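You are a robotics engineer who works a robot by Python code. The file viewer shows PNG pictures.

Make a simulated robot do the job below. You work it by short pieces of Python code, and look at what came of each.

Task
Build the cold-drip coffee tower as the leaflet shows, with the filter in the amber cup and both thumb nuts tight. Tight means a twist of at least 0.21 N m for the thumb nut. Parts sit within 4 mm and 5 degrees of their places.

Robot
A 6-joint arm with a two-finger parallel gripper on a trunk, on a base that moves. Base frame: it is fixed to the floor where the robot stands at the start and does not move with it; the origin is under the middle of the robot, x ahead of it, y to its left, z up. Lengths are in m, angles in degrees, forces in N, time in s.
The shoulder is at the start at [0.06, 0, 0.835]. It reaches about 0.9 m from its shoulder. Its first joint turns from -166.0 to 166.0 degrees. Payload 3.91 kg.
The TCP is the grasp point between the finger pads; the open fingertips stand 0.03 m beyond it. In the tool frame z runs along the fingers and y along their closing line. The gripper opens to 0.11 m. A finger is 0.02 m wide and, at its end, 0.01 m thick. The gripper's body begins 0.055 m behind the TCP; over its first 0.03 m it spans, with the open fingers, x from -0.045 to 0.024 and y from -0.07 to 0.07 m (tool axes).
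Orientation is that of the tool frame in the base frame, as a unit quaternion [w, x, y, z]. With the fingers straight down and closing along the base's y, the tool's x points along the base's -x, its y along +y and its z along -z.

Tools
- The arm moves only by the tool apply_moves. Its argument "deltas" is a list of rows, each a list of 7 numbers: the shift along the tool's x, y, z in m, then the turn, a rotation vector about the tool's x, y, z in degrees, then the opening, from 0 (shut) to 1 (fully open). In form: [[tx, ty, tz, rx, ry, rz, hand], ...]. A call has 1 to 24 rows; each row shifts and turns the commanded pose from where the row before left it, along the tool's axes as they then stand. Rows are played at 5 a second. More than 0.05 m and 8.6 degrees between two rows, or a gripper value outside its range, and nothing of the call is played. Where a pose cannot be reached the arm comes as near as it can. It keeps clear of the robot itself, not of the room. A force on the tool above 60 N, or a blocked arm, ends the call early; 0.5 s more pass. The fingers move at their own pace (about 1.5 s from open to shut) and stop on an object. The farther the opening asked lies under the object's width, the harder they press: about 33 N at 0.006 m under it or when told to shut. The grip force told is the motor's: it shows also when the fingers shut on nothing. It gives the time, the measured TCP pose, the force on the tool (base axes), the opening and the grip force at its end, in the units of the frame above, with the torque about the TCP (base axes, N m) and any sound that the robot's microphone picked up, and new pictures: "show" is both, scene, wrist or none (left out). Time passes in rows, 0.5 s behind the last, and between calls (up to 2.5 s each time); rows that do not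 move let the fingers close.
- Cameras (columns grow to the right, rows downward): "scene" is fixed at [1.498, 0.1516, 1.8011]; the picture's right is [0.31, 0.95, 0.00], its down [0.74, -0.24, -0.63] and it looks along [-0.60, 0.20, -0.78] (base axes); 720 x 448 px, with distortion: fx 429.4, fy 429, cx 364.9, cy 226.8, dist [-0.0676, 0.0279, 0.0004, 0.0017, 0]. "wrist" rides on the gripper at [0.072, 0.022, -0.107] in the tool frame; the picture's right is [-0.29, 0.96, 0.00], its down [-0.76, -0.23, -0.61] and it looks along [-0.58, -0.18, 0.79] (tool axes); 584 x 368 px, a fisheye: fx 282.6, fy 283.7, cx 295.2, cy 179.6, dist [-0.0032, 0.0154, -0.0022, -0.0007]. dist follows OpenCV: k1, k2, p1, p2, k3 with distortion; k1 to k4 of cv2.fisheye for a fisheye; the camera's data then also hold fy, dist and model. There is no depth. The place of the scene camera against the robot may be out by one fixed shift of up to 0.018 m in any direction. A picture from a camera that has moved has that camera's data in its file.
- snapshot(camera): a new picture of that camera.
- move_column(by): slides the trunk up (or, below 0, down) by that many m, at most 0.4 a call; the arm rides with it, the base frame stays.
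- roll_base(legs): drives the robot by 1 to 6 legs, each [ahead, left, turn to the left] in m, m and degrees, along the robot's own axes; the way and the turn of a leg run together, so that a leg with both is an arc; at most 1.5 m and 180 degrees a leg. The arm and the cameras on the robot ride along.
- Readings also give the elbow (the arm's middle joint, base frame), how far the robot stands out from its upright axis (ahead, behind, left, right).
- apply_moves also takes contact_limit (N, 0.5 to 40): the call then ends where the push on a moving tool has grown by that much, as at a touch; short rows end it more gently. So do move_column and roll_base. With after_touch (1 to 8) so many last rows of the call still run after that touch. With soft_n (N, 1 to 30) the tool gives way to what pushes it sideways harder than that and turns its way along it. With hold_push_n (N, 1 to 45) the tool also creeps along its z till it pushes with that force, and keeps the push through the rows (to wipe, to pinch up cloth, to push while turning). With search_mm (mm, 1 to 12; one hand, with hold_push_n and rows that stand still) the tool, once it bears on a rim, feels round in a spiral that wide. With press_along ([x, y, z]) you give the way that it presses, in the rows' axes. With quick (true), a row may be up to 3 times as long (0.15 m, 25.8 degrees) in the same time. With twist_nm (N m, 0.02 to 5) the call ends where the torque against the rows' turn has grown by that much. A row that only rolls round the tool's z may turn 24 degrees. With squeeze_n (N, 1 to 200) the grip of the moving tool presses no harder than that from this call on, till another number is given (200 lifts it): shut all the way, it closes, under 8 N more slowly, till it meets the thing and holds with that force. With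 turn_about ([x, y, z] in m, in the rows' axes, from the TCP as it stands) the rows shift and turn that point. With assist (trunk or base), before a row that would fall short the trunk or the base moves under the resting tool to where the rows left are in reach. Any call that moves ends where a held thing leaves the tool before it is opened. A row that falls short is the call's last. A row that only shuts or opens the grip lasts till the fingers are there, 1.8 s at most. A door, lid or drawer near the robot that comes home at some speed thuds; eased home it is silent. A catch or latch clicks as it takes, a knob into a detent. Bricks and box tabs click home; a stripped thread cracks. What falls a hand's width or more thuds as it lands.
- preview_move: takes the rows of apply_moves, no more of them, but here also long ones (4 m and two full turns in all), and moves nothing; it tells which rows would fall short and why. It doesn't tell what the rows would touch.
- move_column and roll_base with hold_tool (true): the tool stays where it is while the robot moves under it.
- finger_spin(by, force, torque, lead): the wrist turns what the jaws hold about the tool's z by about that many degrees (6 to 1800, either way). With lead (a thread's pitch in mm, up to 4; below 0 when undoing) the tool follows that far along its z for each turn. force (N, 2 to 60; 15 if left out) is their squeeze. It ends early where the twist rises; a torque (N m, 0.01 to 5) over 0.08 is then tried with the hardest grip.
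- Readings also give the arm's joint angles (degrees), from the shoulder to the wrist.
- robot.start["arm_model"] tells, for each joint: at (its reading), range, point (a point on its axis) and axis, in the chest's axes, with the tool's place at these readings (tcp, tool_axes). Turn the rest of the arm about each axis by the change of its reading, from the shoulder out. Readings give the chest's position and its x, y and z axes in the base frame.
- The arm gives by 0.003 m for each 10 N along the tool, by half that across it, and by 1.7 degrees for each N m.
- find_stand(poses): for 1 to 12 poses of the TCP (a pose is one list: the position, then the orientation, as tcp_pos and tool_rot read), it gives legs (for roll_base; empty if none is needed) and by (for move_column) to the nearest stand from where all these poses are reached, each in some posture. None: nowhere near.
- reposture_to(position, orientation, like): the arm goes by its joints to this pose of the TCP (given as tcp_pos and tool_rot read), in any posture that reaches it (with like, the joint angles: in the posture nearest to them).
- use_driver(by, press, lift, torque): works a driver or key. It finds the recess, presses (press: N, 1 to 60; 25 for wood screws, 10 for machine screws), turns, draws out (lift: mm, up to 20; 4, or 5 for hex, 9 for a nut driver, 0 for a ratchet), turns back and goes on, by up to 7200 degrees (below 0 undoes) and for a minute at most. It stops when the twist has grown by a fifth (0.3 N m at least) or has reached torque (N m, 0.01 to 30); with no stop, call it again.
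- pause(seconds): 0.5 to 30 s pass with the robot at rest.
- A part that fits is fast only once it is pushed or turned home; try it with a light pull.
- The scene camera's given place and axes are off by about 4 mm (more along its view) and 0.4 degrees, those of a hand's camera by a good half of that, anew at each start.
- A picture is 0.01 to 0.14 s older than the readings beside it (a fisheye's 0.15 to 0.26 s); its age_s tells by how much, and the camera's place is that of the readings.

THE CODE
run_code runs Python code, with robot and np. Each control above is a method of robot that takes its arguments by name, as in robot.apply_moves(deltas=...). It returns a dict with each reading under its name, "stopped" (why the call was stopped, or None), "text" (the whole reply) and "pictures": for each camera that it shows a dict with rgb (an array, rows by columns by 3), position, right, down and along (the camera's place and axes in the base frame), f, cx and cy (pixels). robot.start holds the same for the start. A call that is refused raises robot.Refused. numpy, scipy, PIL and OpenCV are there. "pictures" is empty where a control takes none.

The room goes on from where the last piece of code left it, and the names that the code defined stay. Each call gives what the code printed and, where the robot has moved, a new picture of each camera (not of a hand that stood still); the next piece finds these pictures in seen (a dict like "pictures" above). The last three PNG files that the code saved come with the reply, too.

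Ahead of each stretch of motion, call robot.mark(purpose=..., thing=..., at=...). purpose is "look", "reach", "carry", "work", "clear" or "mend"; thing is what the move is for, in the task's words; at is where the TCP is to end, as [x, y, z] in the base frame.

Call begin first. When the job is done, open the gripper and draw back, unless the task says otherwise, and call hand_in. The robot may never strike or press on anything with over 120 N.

Request:
begin()

```text
The code runs in /workdir/runs/start0.
time_s: 0.0
tcp_pos: [0.3768, 0.1259, 1.1107]
tool_rot: [0.001, 0.0, 1.0, 0.0]
force: [0.3, -1.1, 0.9]
ft_torque: [0.0, 0.0, 0.03]
gripper_width: 0.1099
grasp_force: 0.0
joint angles: [-21.6, 8.5, 0.0, 56.2, 0.0, 115.2, 21.6]
elbow: [0.0819, 0.0098, 1.1986]
trunk travel left (down, up): [-0.275, 0.315]
robot x, y, heading: [-0.0017, 0.0021, -0.2]
stands out: [0.429, 0.296, 0.296, 0.296]
chest position: [0.0003, 0.001, 0.8352]
chest axes: [[1.0, 0.0, -0.0003], [0.0, 1.0, -0.0007], [0.0003, 0.0007, 1.0]]
at 0 s; pictures: scene, wrist
```

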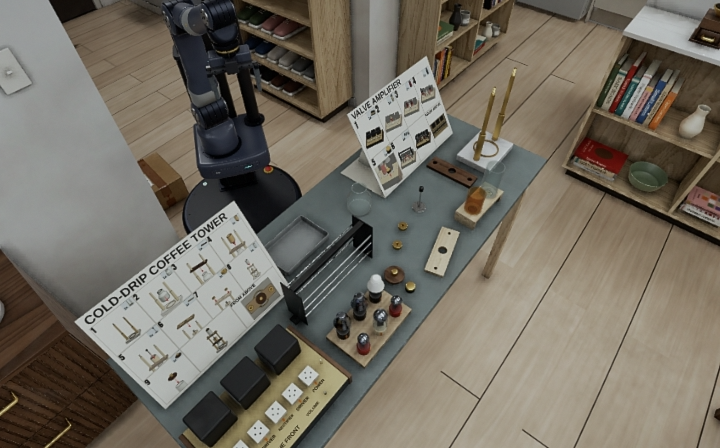

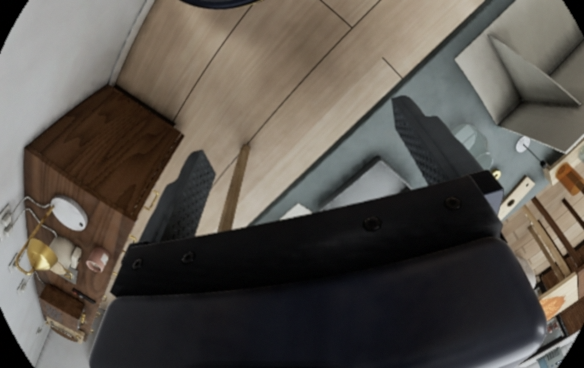

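```python
from PIL import Image
import cv2, os
print(os.getcwd())
s=robot.start
print(s.keys())
print(s['arm_model'])
for k,v in s['pictures'].items():
    print(k,{a:b for a,b in v.items() if a!='rgb'})
def crop(img,x0,y0,x1,y1,z,name):
    im=Image.fromarray(img[y0:y1,x0:x1]).resize((int((x1-x0)*z),int((y1-y0)*z)),Image.LANCZOS); im.save(name)
img=s['pictures']['scene']['rgb']
crop(img,70,190,300,420,5,'a.png')
crop(img,330,50,560,320,4,'b.png')
```

```text
/workdir/runs/start0
dict_keys(['stopped', 'text', 'time_s', 'tcp_pos', 'tool_rot', 'force', 'ft_torque', 'gripper_width', 'grasp_force', 'joint angles', 'elbow', 'trunk travel left (down, up)', 'robot x, y, heading', 'stands out', 'chest position', 'chest axes', 'pictures', 'arm_model'])
{'at': [-21.58, 8.47, 0.0, 56.21, 0.0, 115.16, 21.59], 'range': [[-164.0, 164.0], [-84.0, 118.0], [0.0, 0.0], [2.0, 152.0], [-164.0, 164.0], [-115.0, 115.0], [-172.0, 172.0]], 'point': [[0.0598, -0.0005, -0.1655], [0.0598, -0.0006, 0.0002], [0.0747, 0.0053, 0.1082], [0.0819, 0.008, 0.3646], [0.1842, 0.0485, 0.3836], [0.3763, 0.1244, 0.4814], [0.3765, 0.1245, 0.4114]], 'axis': [[0.0003, 0.0007, -1.0], [-0.3679, 0.9299, 0.0005], [0.0, 0.0, 0.0], [-0.3679, 0.9299, 0.0005], [0.8404, 0.3322, 0.4281], [-0.3678, 0.9299, 0.0005], [0.0029, 0.0016, -1.0]], 'slides': [False, False, False, False, False, False, False], 'tcp': [0.3768, 0.1247, 0.2764], 'tool_axes': [[-1.0, 0.0001, -0.0029], [0.0001, 1.0, 0.0016], [0.0029, 0.0016, -1.0]]}
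scene {'position': array([1.498 , 0.1516, 1.8011]), 'right': array([0.3147, 0.9492, 0.    ]), 'down': array([ 0.7385, -0.2448, -0.6283]), 'along': array([-0.5964,  0.1977, -0.778 ]), 'f': 429.4, 'cx': 364.9, 'cy': 226.8, 'fy': 429.0, 'dist': array([-0.0676,  0.0279,  0.0004,  0.0017,  0.    ]), 'model': 'radial', 'age_s': 0.016}
wrist {'position': array([0.3054, 0.1471, 1.2176]), 'right': array([0.2912, 0.9566, 0.0014]), 'down': array([ 0.7586, -0.2319,  0.6089]), 'along': array([ 0.5829, -0.1762, -0.7932]), 'f': 282.6, 'cx': 295.2, 'cy': 179.6, 'fy': 283.7, 'dist': array([-0.0032,  0.0154, -0.0022, -0.0007]), 'model': 'fisheye', 'age_s': 0.236}
at 0 s; pictures: a.png, b.png
```

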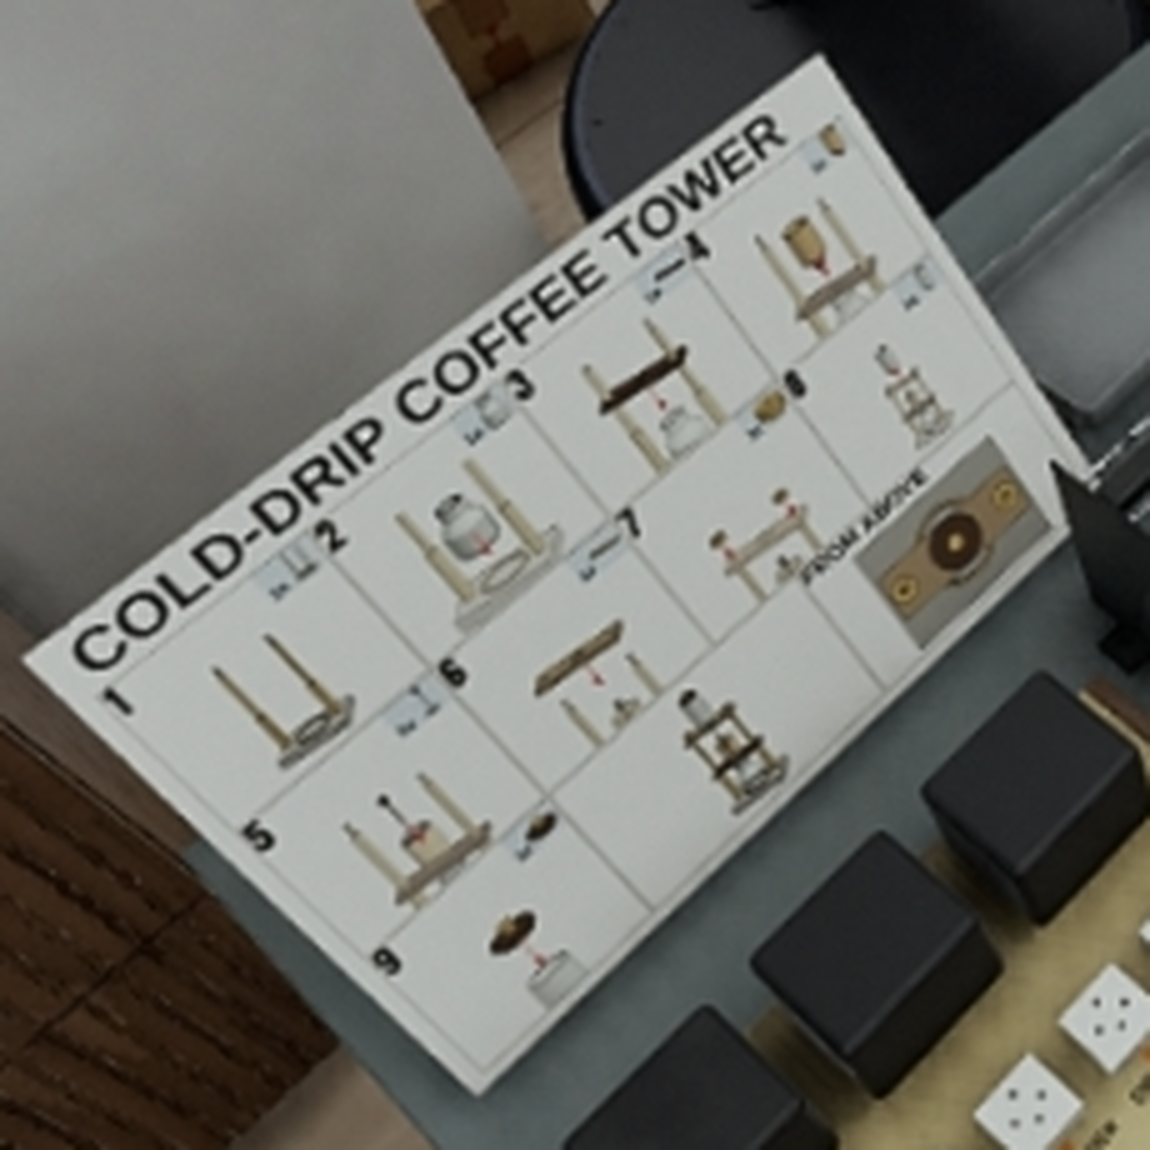

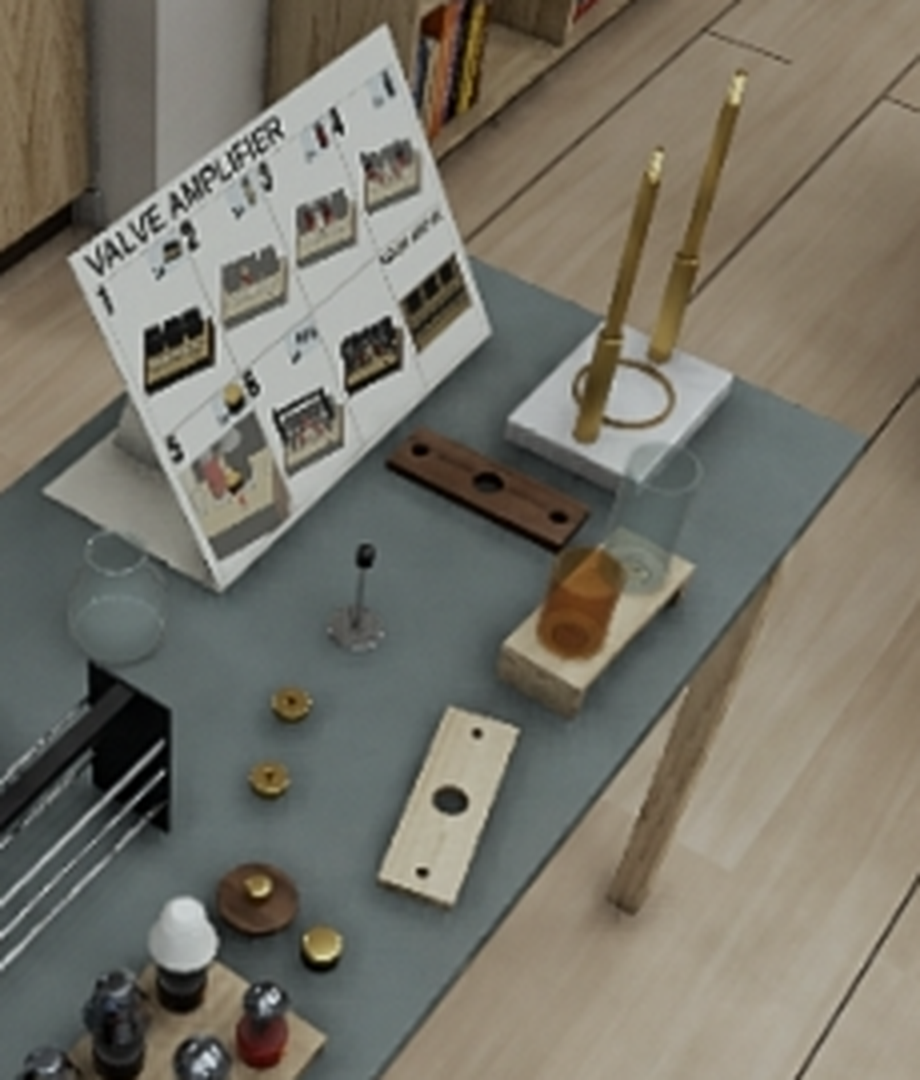

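```python
from scipy.spatial.transform import Rotation as Rot
def cam_R(c): return np.array([c['right'],c['down'],c['along']])
def Kof(c): return np.array([[c['f'],0,c['cx']],[0,c.get('fy',c['f']),c['cy']],[0,0,1.]])
def ray(c,u,v):
    p=np.array([[[u,v]]],float)
    if c['model']=='fisheye': q=cv2.fisheye.undistortPoints(p,Kof(c),np.array(c['dist'],float))[0,0]
    else: q=cv2.undistortPoints(p,Kof(c),np.array(c['dist'],float))[0,0]
    d=cam_R(c).T@np.array([q[0],q[1],1]); return d/np.linalg.norm(d)
def proj(c,P):
    P=np.atleast_2d(np.array(P,float)); X=(P-c['position'])@cam_R(c).T
    if c['model']=='fisheye':
        r=np.hypot(X[:,0],X[:,1])+1e-12; th=np.arctan2(r,X[:,2]); k=c['dist']
        td=th*(1+k[0]*th**2+k[1]*th**4+k[2]*th**6+k[3]*th**8)
        return np.stack([c['cx']+c['f']*td*X[:,0]/r,c['cy']+c['fy']*td*X[:,1]/r],1)
    x=X[:,0]/X[:,2]; y=X[:,1]/X[:,2]; k1,k2,p1,p2,k3=c['dist']; r2=x*x+y*y
    m=1+k1*r2+k2*r2**2+k3*r2**3
    xd=x*m+2*p1*x*y+p2*(r2+2*x*x); yd=y*m+p1*(r2+2*y*y)+2*p2*x*y
    return np.stack([c['cx']+c['f']*xd,c['cy']+c['fy']*yd],1)
def onz(c,u,v,z):
    d=ray(c,u,v); return c['position']+d*(z-c['position'][2])/d[2]
def avg(cam,n=8):
    ims=[];
    for i in range(n):
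        r=robot.snapshot(camera=cam); p=r['pictures'][cam]; ims.append(p['rgb'].astype(float))
    p=dict(p); p['rgb']=np.clip(np.mean(ims,0)+.5,0,255).astype(np.uint8); p['f32']=np.mean(ims,0).astype(np.float32)
    return p
S0=avg('scene',12)
src=np.float32([[74.5,321.5],[233.5,200.5],[289.5,286],[165.5,409]])
W,H=1500,1000
M=cv2.getPerspectiveTransform(np.float32([[0,0],[W,0],[W,H],[0,H]]),src)
out=cv2.warpPerspective(S0['f32'],M,(W,H),flags=cv2.INTER_LANCZOS4|cv2.WARP_INVERSE_MAP)
bl=cv2.GaussianBlur(out,(0,0),7); out=np.clip((out+0.8*(out-bl))*1.25,0,255).astype(np.uint8)
Image.fromarray(out).save('a.png')
crop(S0['rgb'],420,55,550,235,7,'b.png')
crop(S0['rgb'],335,170,475,310,8,'c.png')
```

```text
at 0 s; pictures: a.png, b.png, c.png
```

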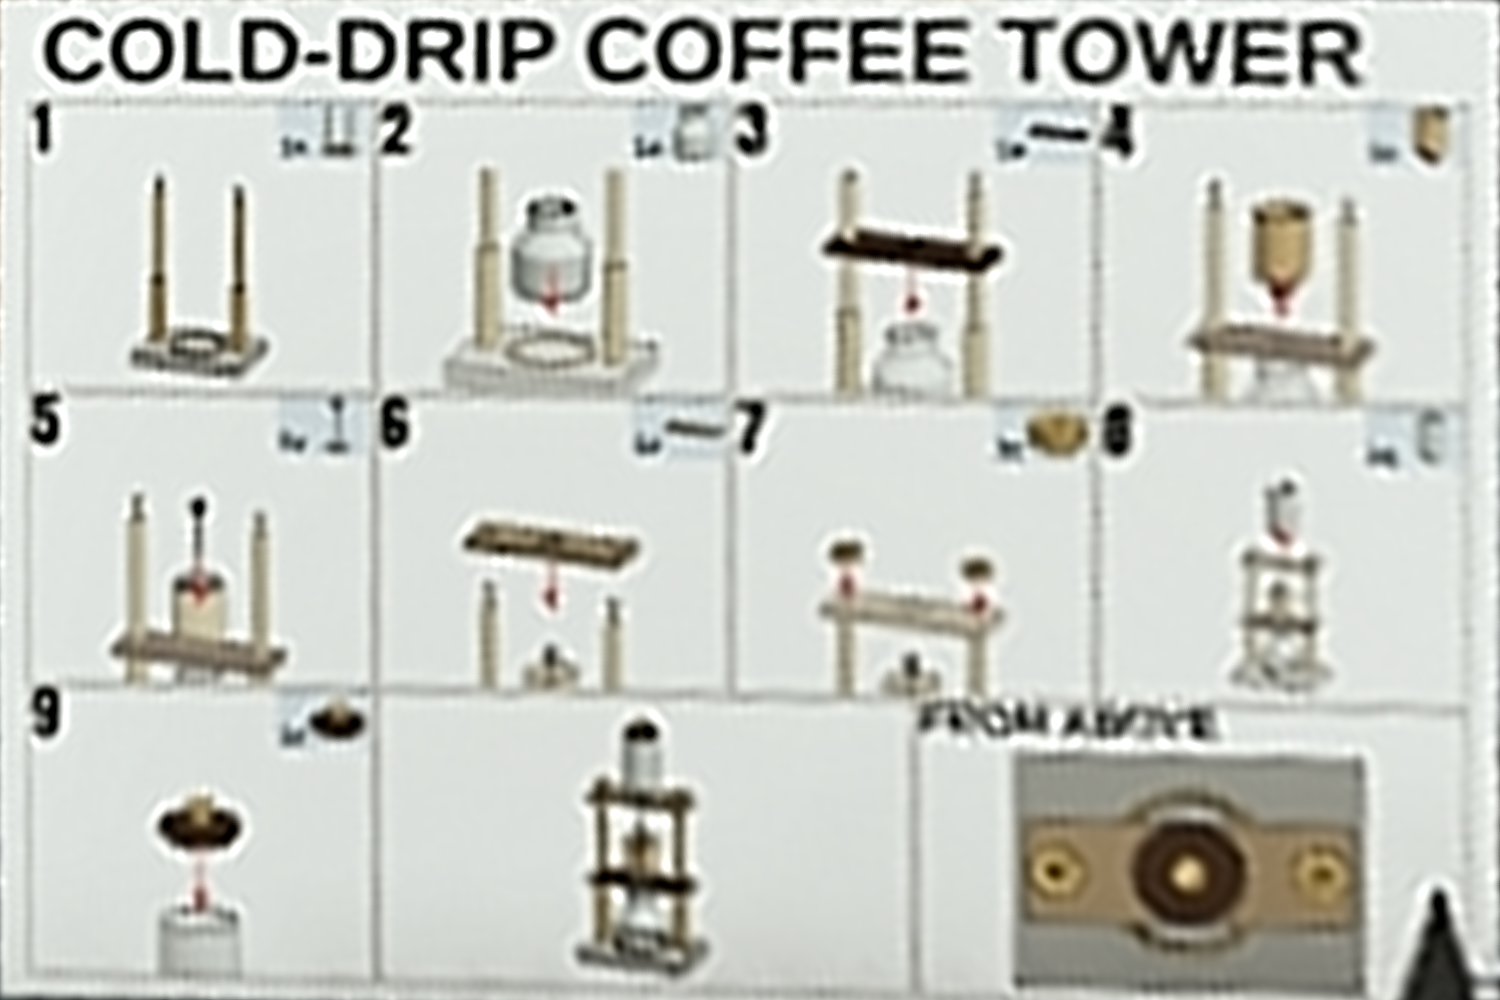

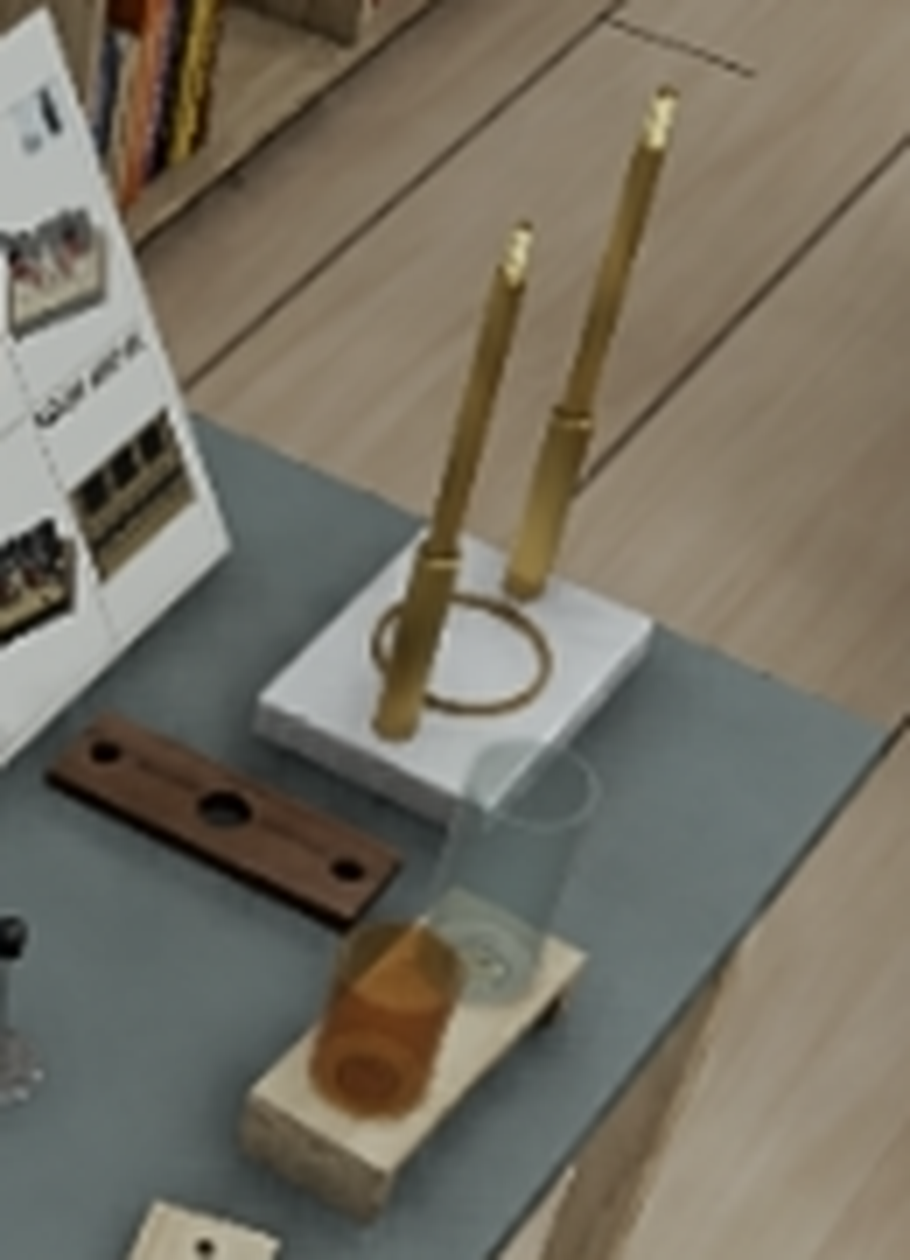

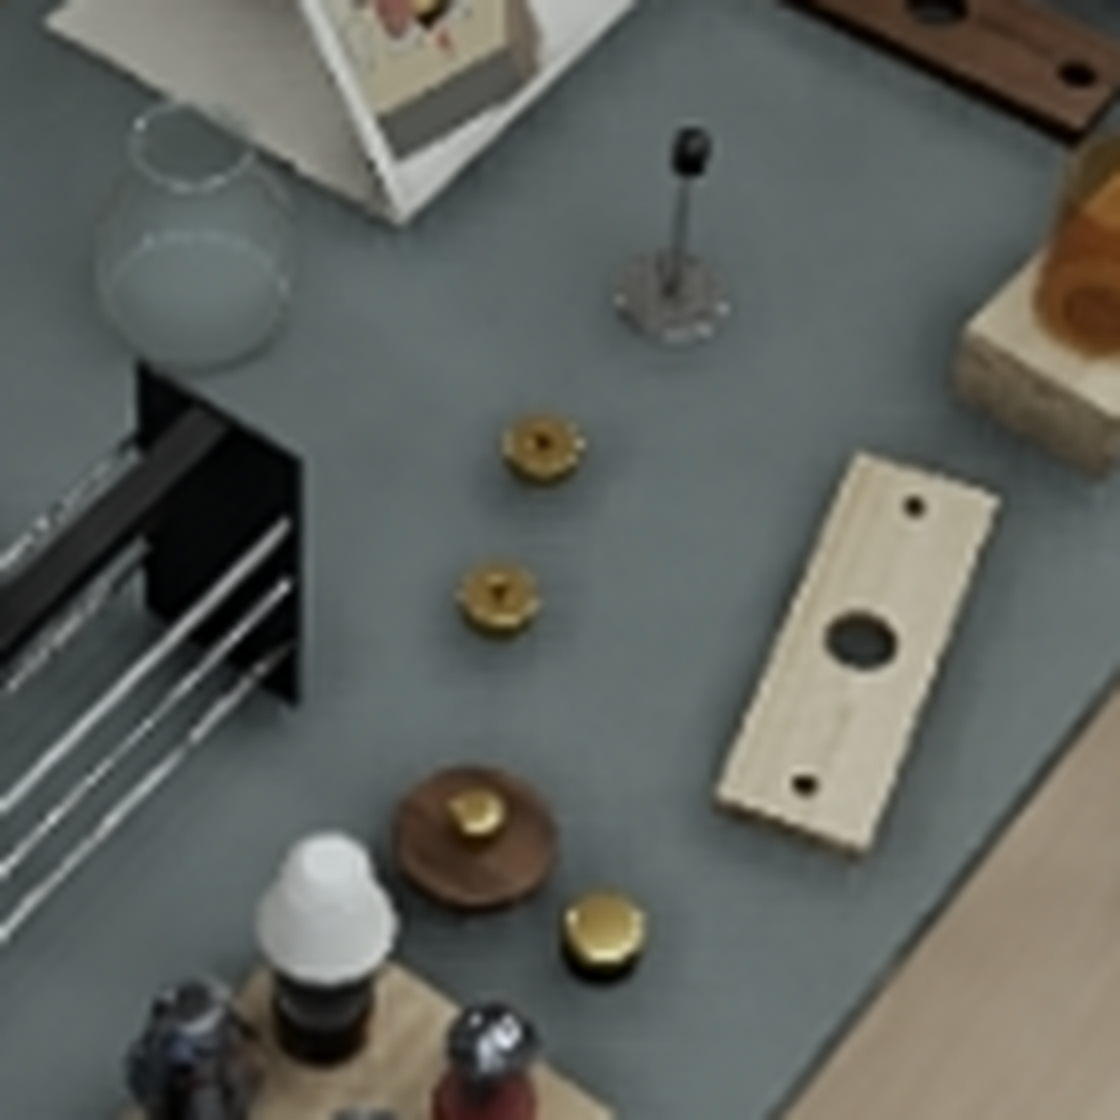

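```python
W0=avg('wrist',8)
crop(W0['rgb'],384,0,584,280,5,'a.png')
crop(S0['rgb'],240,90,560,448,3.5,'b.png')
crop(S0['rgb'],0,0,720,448,2,'c.png')
print({a:b for a,b in W0.items() if a not in('rgb','f32')})
```

```text
{'position': array([0.3054, 0.1471, 1.2176]), 'right': array([0.2912, 0.9566, 0.0014]), 'down': array([ 0.7586, -0.2319,  0.6089]), 'along': array([ 0.5829, -0.1762, -0.7932]), 'f': 282.6, 'cx': 295.2, 'cy': 179.6, 'fy': 283.7, 'dist': array([-0.0032,  0.0154, -0.0022, -0.0007]), 'model': 'fisheye', 'age_s': 0.236}
at 0 s; pictures: a.png, b.png, c.png
```

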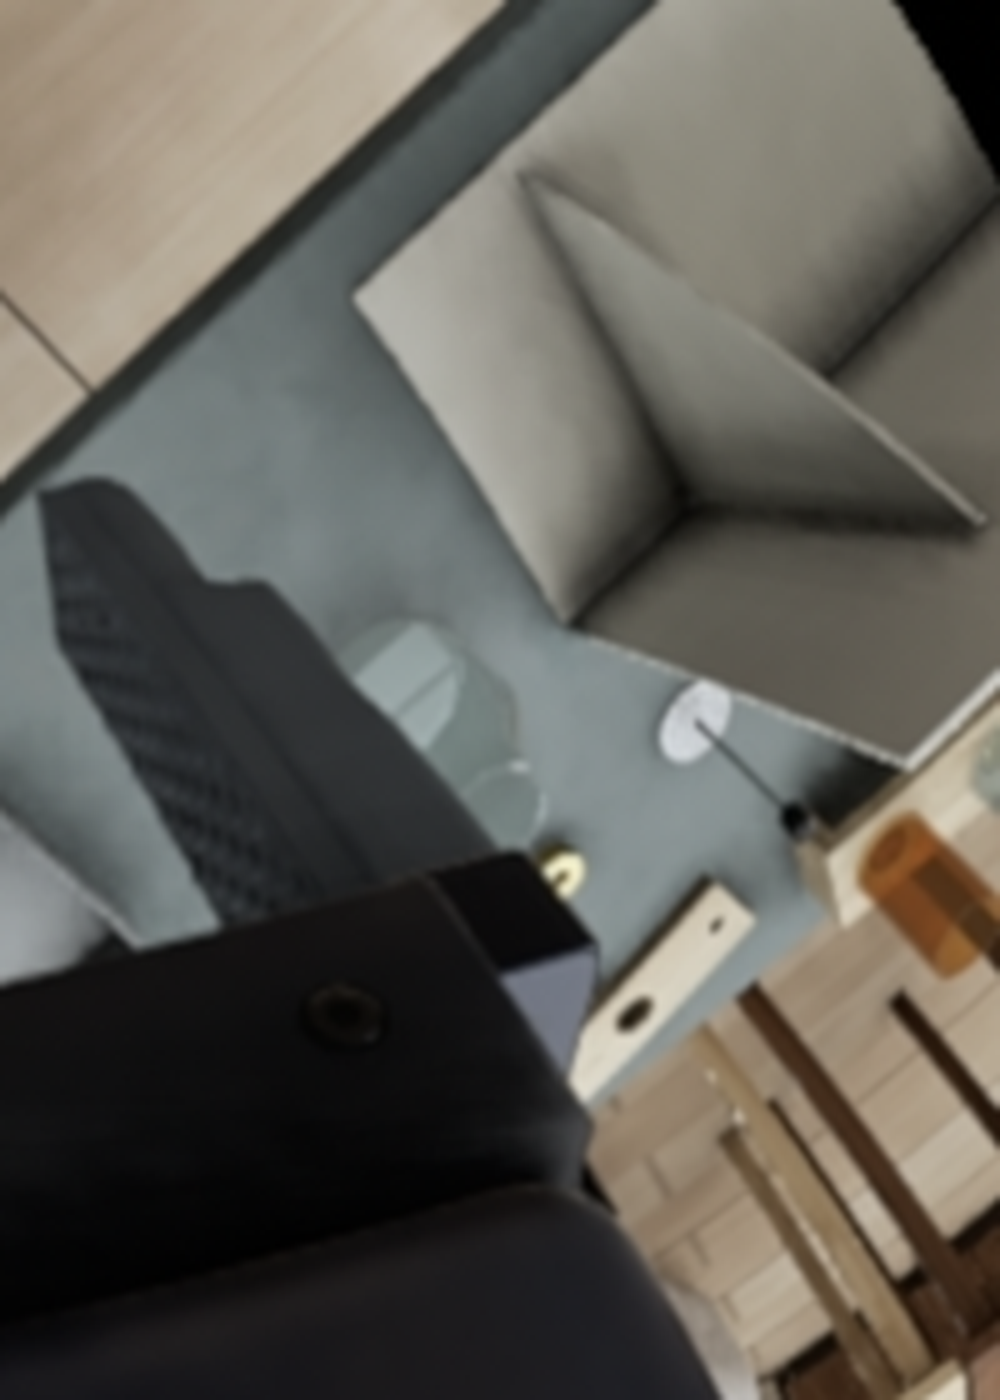

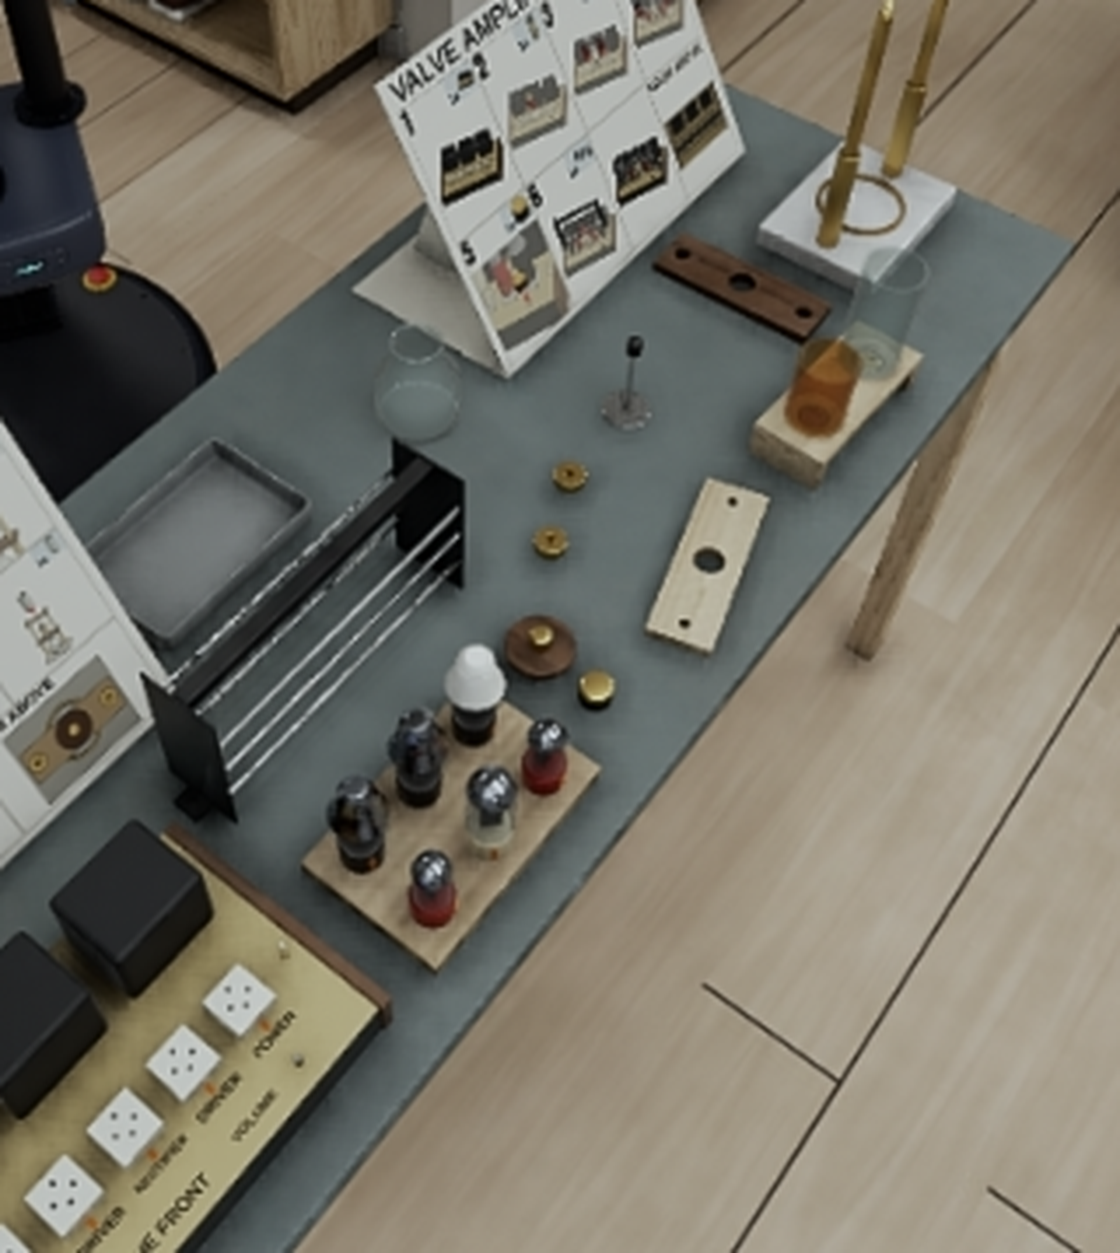

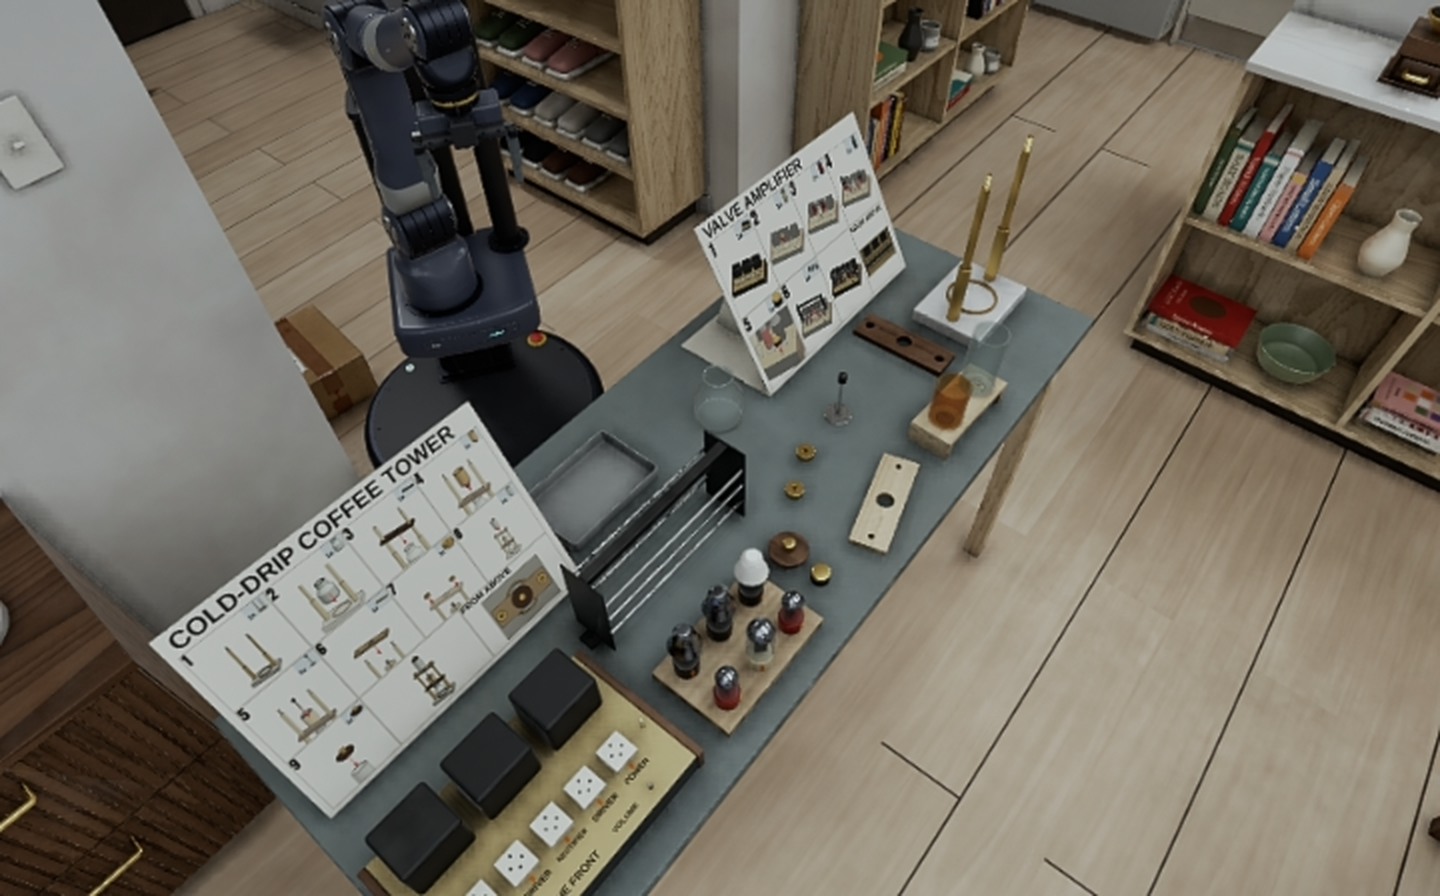

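```python
def tri(obs):
    A=np.zeros((3,3)); b=np.zeros(3)
    for c,u,v in obs:
        d=ray(c,u,v); Pm=np.eye(3)-np.outer(d,d); A+=Pm; b+=Pm@c['position']
    X=np.linalg.solve(A,b)
    return X,[np.round(proj(c,X)[0]-[u,v],1) for c,u,v in obs]
def px(x0,y0,z,u,v): return (x0+u/z-0.5,y0+v/z-0.5)
w=lambda u,v:(W0,*px(384,0,5,u,v))
sc=lambda u,v:(S0,*px(335,170,8,u,v))
sb=lambda u,v:(S0,*px(420,55,7,u,v))
np.set_printoptions(precision=4,suppress=True,linewidth=160)
for n,o in dict(standcorner=[w(352,297),sc(48,22)],leafbot=[w(567,625),sc(400,222)],filterbase=[w(697,722),sc(672,298)],filterknob=[w(795,820),sc(691,152)],
   nut1=[w(562,877),sc(543,441)],lhole=[w(715,924),sc(914,507)],lmid=[w(633,1014),sc(861,641)],leaftop=[w(907,768),(S0,*px(240,90,3.5,374,88))],carafe=[w(505,805),sc(191,146)]).items():
    print(n,*tri(o))
```

```text
standcorner [0.4623 0.3972 0.7736] [array([ 6.3, -1.3]), array([-2.7,  2.1])]
leafbot [0.6189 0.5016 0.7724] [array([ 4.8, -0.6]), array([-2.5,  2.3])]
filterbase [0.6906 0.592  0.7705] [array([ 4. , -0.3]), array([-2.2,  2.4])]
filterknob [0.6896 0.5914 0.8514] [array([ 4.9, -0.2]), array([-2.5,  2.9])]
nut1 [0.7508 0.5114 0.7821] [array([ 4.1, -0.4]), array([-2.6,  2.3])]
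lhole [0.8229 0.6339 0.7777] [array([ 3.8, -0.2]), array([-2.6,  2.7])]
lmid [0.8729 0.5885 0.7776] [array([ 3.7, -0.2]), array([-2.8,  2.6])]
leaftop [0.4989 0.4192 1.0303] [array([ 8.2, -0.2]), array([-2.1,  3.1])]
carafe [0.6286 0.4126 0.8585] [array([ 4. , -0.5]), array([-2. ,  1.6])]
at 0 s; pictures: none, as the robot has not moved
```

```python
def topview(c,z,xr,yr,res,name=None,grid=0.1):
    xs=np.arange(xr[1],xr[0],-res); ys=np.arange(yr[1],yr[0],-res)
    X,Y=np.meshgrid(xs,ys,indexing='ij')
    P=np.stack([X.ravel(),Y.ravel(),np.full(X.size,z)],1)
    uv=proj(c,P).astype(np.float32)
    dep=(P-c['position'])@c['along']; 
    if c['model']!='fisheye':
        Xc=(P-c['position'])@cam_R(c).T; bad=(dep<0.05)|(np.hypot(Xc[:,0],Xc[:,1])/np.maximum(dep,1e-6)>1.3); uv[bad]=-10
    out=cv2.remap(c['rgb'],uv[:,0].reshape(X.shape),uv[:,1].reshape(X.shape),cv2.INTER_CUBIC).copy()
    if grid:
        for x in np.arange(np.ceil(xr[0]/grid)*grid,xr[1],grid):
            r=int(round((xr[1]-x)/res)); out[r:r+1,::3]=[255,255,0]; cv2.putText(out,'%.2f'%x,(2,r-2),0,0.4,(255,255,0),1)
        for y in np.arange(np.ceil(yr[0]/grid)*grid,yr[1],grid):
            r=int(round((yr[1]-y)/res)); out[::3,r:r+1]=[255,255,0]; cv2.putText(out,'%.2f'%y,(r+2,12),0,0.4,(255,255,0),1)
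    if name: Image.fromarray(out).save(name)
    return out
topview(S0,0.77,(0.1,1.5),(-0.5,1.3),0.0015,'a.png')
topview(S0,0.0,(-1.6,2.0),(-1.2,3.0),0.004,'b.png',0.5)
sp=lambda u,v,z:onz(S0,u,v,z)
for n,p,z in [('tableFR',(545.5,160),.77),('tableBR',(447,115),.77),('tablefront',(324,447),.77),('tableback',(257.5,233),.77),('tableBL',(106,360),.77),('leg',(486,277),0),
  ('shelfR',(564,172),0),('shelfR2',(719,243),0),('book1',(440,85),0),('book2',(510,33),0),('shoe',(323,121),0),('shoe2',(352,104),0),('pillar',(370,110),0)]:
    print(n,sp(*p,z))
```

```text
tableFR [0.6187 1.1231 0.77  ]
tableBR [0.2711 0.8989 0.77  ]
tablefront [1.2727 0.1306 0.77  ]
tableback [0.6271 0.0932 0.77  ]
tableBL [ 0.9121 -0.3438  0.77  ]
leg [0.6091 1.0773 0.    ]
shelfR [0.0906 1.8966 0.    ]
shelfR2 [0.8239 2.3856 0.    ]
book1 [-0.9963  1.5665  0.    ]
book2 [-1.5542  2.4978  0.    ]
shoe [-0.8478  0.6297 -0.    ]
shoe2 [-0.9713  0.8737  0.    ]
pillar [-0.8641  0.9716  0.    ]
at 0 s; pictures: a.png, b.png
```

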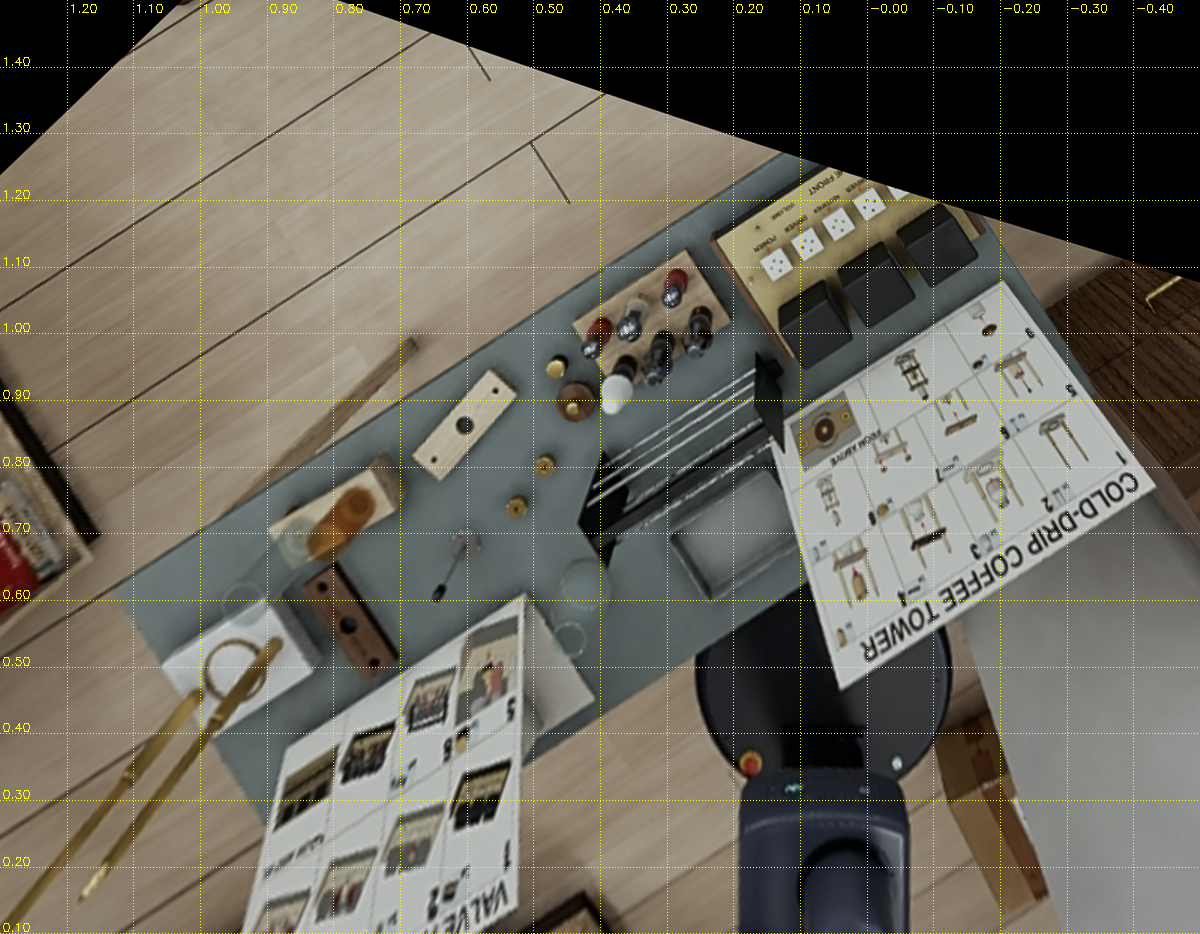

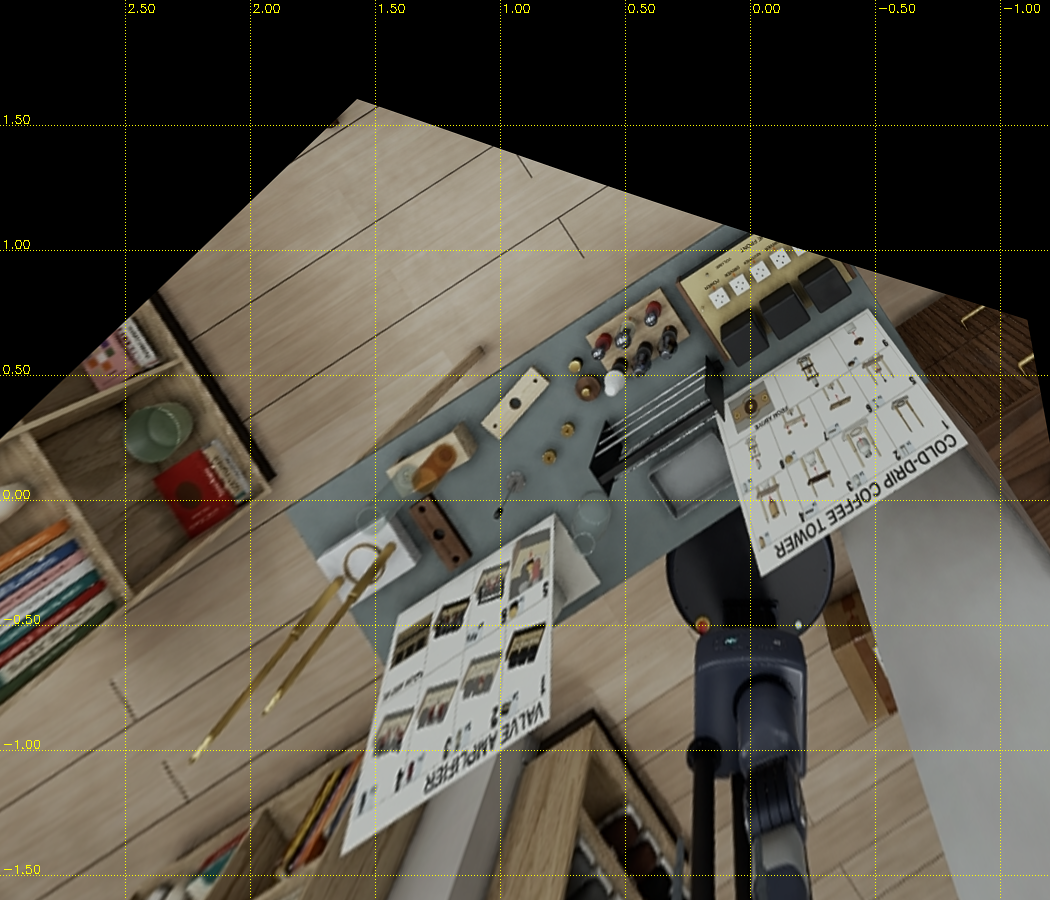

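```python
ZT=0.77
def height(c,uv,xy):
    d=ray(c,*uv); o=c['position']; t=((np.array(xy[:2])-o[:2])@d[:2])/(d[:2]@d[:2]); P=o+t*d
    return P[2],np.linalg.norm(P[:2]-xy[:2])
B=lambda u,v:px(420,55,7,u,v); C=lambda u,v:px(335,170,8,u,v)
c0=onz(S0,*B(254,748),ZT); print('plate corner',c0,height(S0,B(259,700),c0))
zp=0.795
for n,p in dict(c1=B(259,700),c2=B(487,808),c3=B(654,623),c4=B(432,522),ringc=B(462,654),ringL=B(375,645),ringR=B(549,663)).items(): print(n,onz(S0,*p,zp))
p1=onz(S0,*B(395,724),zp); p2=onz(S0,*B(523,582),zp); print(p1,p2,np.linalg.norm(p1-p2))
for n,p in dict(sh=B(440,552),top=B(512,275),tip=B(521,226)).items(): print(n,height(S0,p,p1))
for n,p in dict(sh=B(572,416),top=B(652,142),tip=B(666,90)).items(): print(n,height(S0,p,p2))
zs=0.78
d=[onz(S0,*B(*p),zs) for p in [(104,750),(224,808),(348,868),(47,768),(108,712),(404,857),(349,915)]]
print('dark',np.array(d),np.linalg.norm(d[0]-d[2]),np.linalg.norm(d[3]-d[4]),np.linalg.norm(d[4]-d[5]))
l=[onz(S0,*C(*p),zs) for p in [(914,507),(861,641),(804,784),(858,451),(1002,497),(866,849),(716,796)]]
print('light',np.array(l),np.linalg.norm(l[0]-l[2]),np.linalg.norm(l[3]-l[4]),np.linalg.norm(l[4]-l[5]))
cb=onz(S0,*C(197,298),ZT); print('carafe',cb,height(S0,C(191,146),cb))
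def width(c,uv1,uv2,P): 
    return np.arccos(ray(c,*uv1)@ray(c,*uv2))*np.linalg.norm(np.array(P)-c['position'])
print('carafe dia',width(S0,C(93,265),C(300,265),cb+[0,0,.03]),'neck',width(S0,C(130,146),C(254,146),cb+[0,0,.09]))
fb=onz(S0,*C(672,300),ZT+.003); print('filter',fb,height(S0,C(692,140),fb),width(S0,C(614,300),C(731,300),fb),width(S0,C(671,152),C(711,152),fb+[0,0,.08]))
n1=onz(S0,*C(543,441),ZT+.016); n2=onz(S0,*C(499,593),ZT+.016); print('nuts',n1,n2,width(S0,C(502,445),C(585,445),n1))
ld=onz(S0,*C(474,836),ZT+.012); print('lid',ld,width(S0,C(391,838),C(558,838),ld),width(S0,C(450,810),C(503,810),ld),height(S0,C(477,806),ld))
r0=onz(S0,*B(372,1222),ZT); print('rack',r0,height(S0,B(388,1168),r0))
zr=0.805
cu=onz(S0,*B(372,1070),zr); gl=onz(S0,*B(484,963),zr)
print('cup',cu,height(S0,B(400,965),cu),width(S0,B(322,1010),B(452,1030),cu+[0,0,.04]))
print('glass',gl,height(S0,B(532,785),gl),width(S0,B(465,775),B(600,795),gl+[0,0,.1]))
print('post dias',width(S0,B(396,635),B(441,645),p1+[0,0,.05]),width(S0,B(463,400),B(496,407),p1+[0,0,.2]),width(S0,B(503,250),B(530,255),p1+[0,0,.3]))
```

```text
plate corner [0.526  0.8122 0.77  ] (np.float64(0.8014448846681792), np.float64(0.0026051182887991795))
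c1 [0.5183 0.8143 0.795 ]
c2 [0.6235 0.8853 0.795 ]
c3 [0.5274 1.036  0.795 ]
c4 [0.4183 0.9655 0.795 ]
ringc [0.5185 0.9288 0.795 ]
ringL [0.4986 0.8896 0.795 ]
ringR [0.5384 0.968  0.795 ]
[0.5554 0.8711 0.795 ] [0.4774 0.9873 0.795 ] 0.13996725074010258
sh (np.float64(0.9029470143919812), np.float64(4.815948836527354e-05))
top (np.float64(1.0543571517862915), np.float64(0.00013141097995799934))
tip (np.float64(1.0783548805362342), np.float64(0.001640468023104763))
sh (np.float64(0.9000722410522025), np.float64(0.00038741944495295183))
top (np.float64(1.0524248069249476), np.float64(0.0007467936794521054))
tip (np.float64(1.0786857524292408), np.float64(0.00032726451602463536))
dark [[0.5134 0.7336 0.78  ]
 [0.5702 0.7725 0.78  ]
 [0.6268 0.8113 0.78  ]
 [0.5167 0.7012 0.78  ]
 [0.4882 0.7472 0.78  ]
 [0.6285 0.8408 0.78  ]
 [0.6555 0.7971 0.78  ]] 0.1374567032188348 0.05411923450660586 0.16865836280113541
light [[0.8175 0.6445 0.78  ]
 [0.8684 0.5991 0.78  ]
 [0.9193 0.5534 0.78  ]
 [0.7859 0.6359 0.78  ]
 [0.8237 0.6784 0.78  ]
 [0.9512 0.5628 0.78  ]
 [0.9141 0.5216 0.78  ]] 0.13659635564700634 0.05694285585564559 0.1720852998155535
carafe [0.6232 0.4221 0.77  ] (np.float64(0.8573897722539102), np.float64(0.0013957327050919256))
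carafe dia 0.08162248998702971 neck 0.047225363400037745
filter [0.6865 0.6012 0.773 ] (np.float64(0.8642992588186055), np.float64(0.001213453593345827)) 0.04648267869628575 0.015169285042798818
nuts [0.7477 0.5208 0.786 ] [0.81   0.4789 0.786 ] 0.03155402796215561
lid [0.9038 0.4337 0.782 ] 0.05839227165847488 0.01854679473074536 (np.float64(0.8011825643184011), np.float64(2.9785037893374555e-05))
rack [0.8206 0.726  0.77  ] (np.float64(0.8071646508133696), np.float64(0.0003325070828985716))
cup [0.7659 0.7467 0.805 ] (np.float64(0.8721989065569894), np.float64(0.001051675937478139)) 0.0557518761759852
glass [0.7231 0.8264 0.805 ] (np.float64(0.9147134024536268), np.float64(0.003581308450998275)) 0.057318242874431435
post dias 0.021932742972678963 0.014824194960244655 0.011435950615653973
at 0 s; pictures: none, as the robot has not moved
```

```python
crop(S0['rgb'],150,0,290,140,8,'a.png')
crop(W0['rgb'],0,0,584,368,2.4,'b.png')
from scipy.optimize import least_squares
AM=robot.start['arm_model']
q_at=np.array(AM['at']); PT=np.array(AM['point']); AX=np.array(AM['axis']); RNG=np.array(AM['range'])
T0=np.eye(4); T0[:3,:3]=Rot.from_matrix(np.array(AM['tool_axes']).T).as_matrix(); T0[:3,3]=AM['tcp']
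JI=[0,1,3,4,5,6]
def fk(q,pts=False):
    T=np.eye(4); P=[]
    for i in JI:
        P.append((T@np.r_[PT[i],1])[:3])
        R=Rot.from_rotvec(AX[i]/np.linalg.norm(AX[i])*np.radians(q[i]-q_at[i])).as_matrix()
        A=np.eye(4); A[:3,:3]=R; A[:3,3]=PT[i]-R@PT[i]; T=T@A
    return (T@T0,P) if pts else T@T0
def Rz(a): return Rot.from_euler('z',a,degrees=True).as_matrix()
def Ry(a): return Rot.from_euler('y',a,degrees=True).as_matrix()
def Rx(a): return Rot.from_euler('x',a,degrees=True).as_matrix()
def ik(p,R,base,q0=None):
    # base = x,y,heading,chest z
    Rb=Rz(base[2]); pc=Rb.T@(np.array(p)-[base[0],base[1],base[3]]); Rc=Rb.T@R
    if q0 is None: q0=np.array([-np.degrees(np.arctan2(pc[1],pc[0]-.06)),30,0,90,0,50,0.])
    q0=np.array(q0,float)
    def f(x):
        q=q0.copy(); q[JI]=x; T=fk(q)
        return np.r_[T[:3,3]-pc,0.2*Rot.from_matrix(T[:3,:3]@Rc.T).as_rotvec()]
    r=least_squares(f,np.clip(q0[JI],RNG[JI,0]+.01,RNG[JI,1]-.01),bounds=(RNG[JI,0],RNG[JI,1]),x_scale=50)
    q=q0.copy(); q[JI]=r.x
    return q,np.linalg.norm(r.fun)
HD=-146.4; O=np.array([0.516,0.929,0]); RL=Rz(HD)
def L2W(p): return O+RL@np.array(p,float)
def W2L(p): return (np.array(p,float)-O)@RL
RD=np.diag([-1.,1,-1])
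def ori(yaw,tilt): # yaw from table-forward, tilt: fingers point forward-down, camera on the near side
    return RL@Rz(yaw)@Ry(-tilt)@RD
poses={'car':((.17,.482,.86),0,55),'carT':((-.02,0,.885),0,55),'dark':((.041,.16,.80),0,0),'darkT':((0,0,.93),-90,0),'darkT2':((0,0,1.13),-90,0),'darkT3':((0,0,1.13),90,0),
 'cup':((-.11,.29,.85),0,55),'cupT':((0,0,.96),0,55),'filT':((0,0,1.09),0,55),'fil':((.02,.368,.87),0,55),'light':((-.113,.469,.8),-75,0),'nut':((.03,.468,.8),0,0),'nutT':((0,-.07,1.12),0,0),
 'glass':((-.116,.2,.91),0,0),'glassT':((0,0,1.2),0,0),'lid':((-.05,.627,.82),0,0),'lidT':((0,0,1.24),0,0)}
for bf,bl,cz in [(-.58,.2,1.12),(-.62,.2,1.12),(-.55,.15,1.1)]:
    b=L2W((bf,bl,0)); base=(b[0],b[1],HD,cz); print(bf,bl,cz,b)
    for n,(p,y,t) in poses.items():
        q,e=ik(L2W(p),ori(y,t),base); print('  ',n,np.round(q[JI]),round(e,4))
```

```text
-0.58 0.2 1.12 [1.1098 1.0834 0.    ]
   car [-28.  80.  50. -92.  23. 109.] 0.0
   carT [ 31.  60. 100. -42. -39.  16.] 0.0
   dark [ 4. 73. 61. -0. 47. -4.] 0.0
   darkT [21. 57. 65. -0. 57. 69.] 0.0
   darkT2 [21. 43. 54. -0. 83. 69.] 0.0
   darkT3 [  21.   43.   54.   -0.   83. -111.] 0.0
   cup [-20.  65. 120.  19. -60.   2.] 0.0
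   cupT [ 30.  49. 100. -52. -31.  30.] 0.0
   filT [  30.   32.   98.   92.   24. -110.] 0.0
   fil [-24.  63.  95.  35. -36. -15.] 0.0
   light [-33.  66.  79.  -0.  35. 109.] 0.0
   nut [-26.  79.  45.  -0.  56.  26.] 0.0
   nutT [ 27.  49.  46.  -0.  85. -27.] 0.0
   glass [ -0.  44. 100.  -0.  36.   0.] 0.0
   glassT [ 21.  42.  44.  -0.  94. -21.] 0.0
   lid [-42.  80.  38.  -0.  62.  42.] 0.0
   lidT [ 21.  42.  37.  -0. 101. -21.] 0.0
-0.62 0.2 1.12 [1.1431 1.1055 0.    ]
   car [-27.  85.  37. -75.  22.  90.] 0.0
   carT [ 28.  62.  93. -43. -34.  21.] 0.0
   dark [ 4. 78. 49. -0. 54. -4.] 0.0
   darkT [20. 63. 55. -0. 63. 70.] 0.0
   darkT2 [20. 50. 42. -0. 88. 70.] 0.0
   darkT3 [  20.   50.   42.   -0.   88. -110.] 0.0
   cup [-18.  64. 114.  18. -53.  -1.] 0.0
   cupT [ 27.  52.  92. -55. -27.  36.] 0.0
   filT [  27.   36.   91.   87.   22. -103.] 0.0
   fil [-22.  65.  87.  37. -31. -20.] 0.0
   light [-31.  69.  71.  -0.  40. 106.] 0.0
   nut [-24.  85.  31.  -0.  64.  24.] 0.0
   nutT [ 26.  56.  33.  -0.  91. -26.] 0.0
   glass [-0. 47. 92. -0. 41.  0.] 0.0
   glassT [ 20.  50.  31.  -0. 100. -20.] 0.0
   lid [-40.  87.  24.  -0.  69.  40.] 0.0
   lidT [ 20.  51.  21.  -0. 108. -20.] 0.0
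-0.55 0.15 1.1 [1.0571 1.1084 0.    ]
   car [-34.  77.  51. -86.  27. 107.] 0.0
   carT [ 26.  55. 110. -33. -42.  10.] 0.0
   dark [-1. 67. 70. -0. 43.  1.] 0.0
   darkT [17. 50. 76. -0. 54. 73.] 0.0
   darkT2 [17. 35. 64. -0. 81. 73.] 0.0
   darkT3 [  17.   35.   64.   -0.   81. -107.] 0.0
   cup [-33.  61. 122.  32. -58.   2.] 0.0
   cupT [ 25.  43. 109. -42. -31.  22.] 0.0
   filT [  25.   23.  107.   96.   20. -111.] 0.0
   fil [-33.  60.  97.  47. -37. -21.] 0.0
   light [-40.  64.  79.  -0.  38. 115.] 0.0
   nut [-31.  76.  47.  -0.  56.  31.] 0.0
   nutT [ 24.  39.  58.  -0.  82. -24.] 0.0
   glass [ -8.  39. 105.  -0.  36.   8.] 0.0
   glassT [ 17.  33.  54.  -0.  92. -17.] 0.0
   lid [-47.  81.  33.  -0.  66.  47.] 0.0
   lidT [ 17.  34.  47.  -0.  99. -17.] 0.0
at 0 s; pictures: a.png, b.png
```

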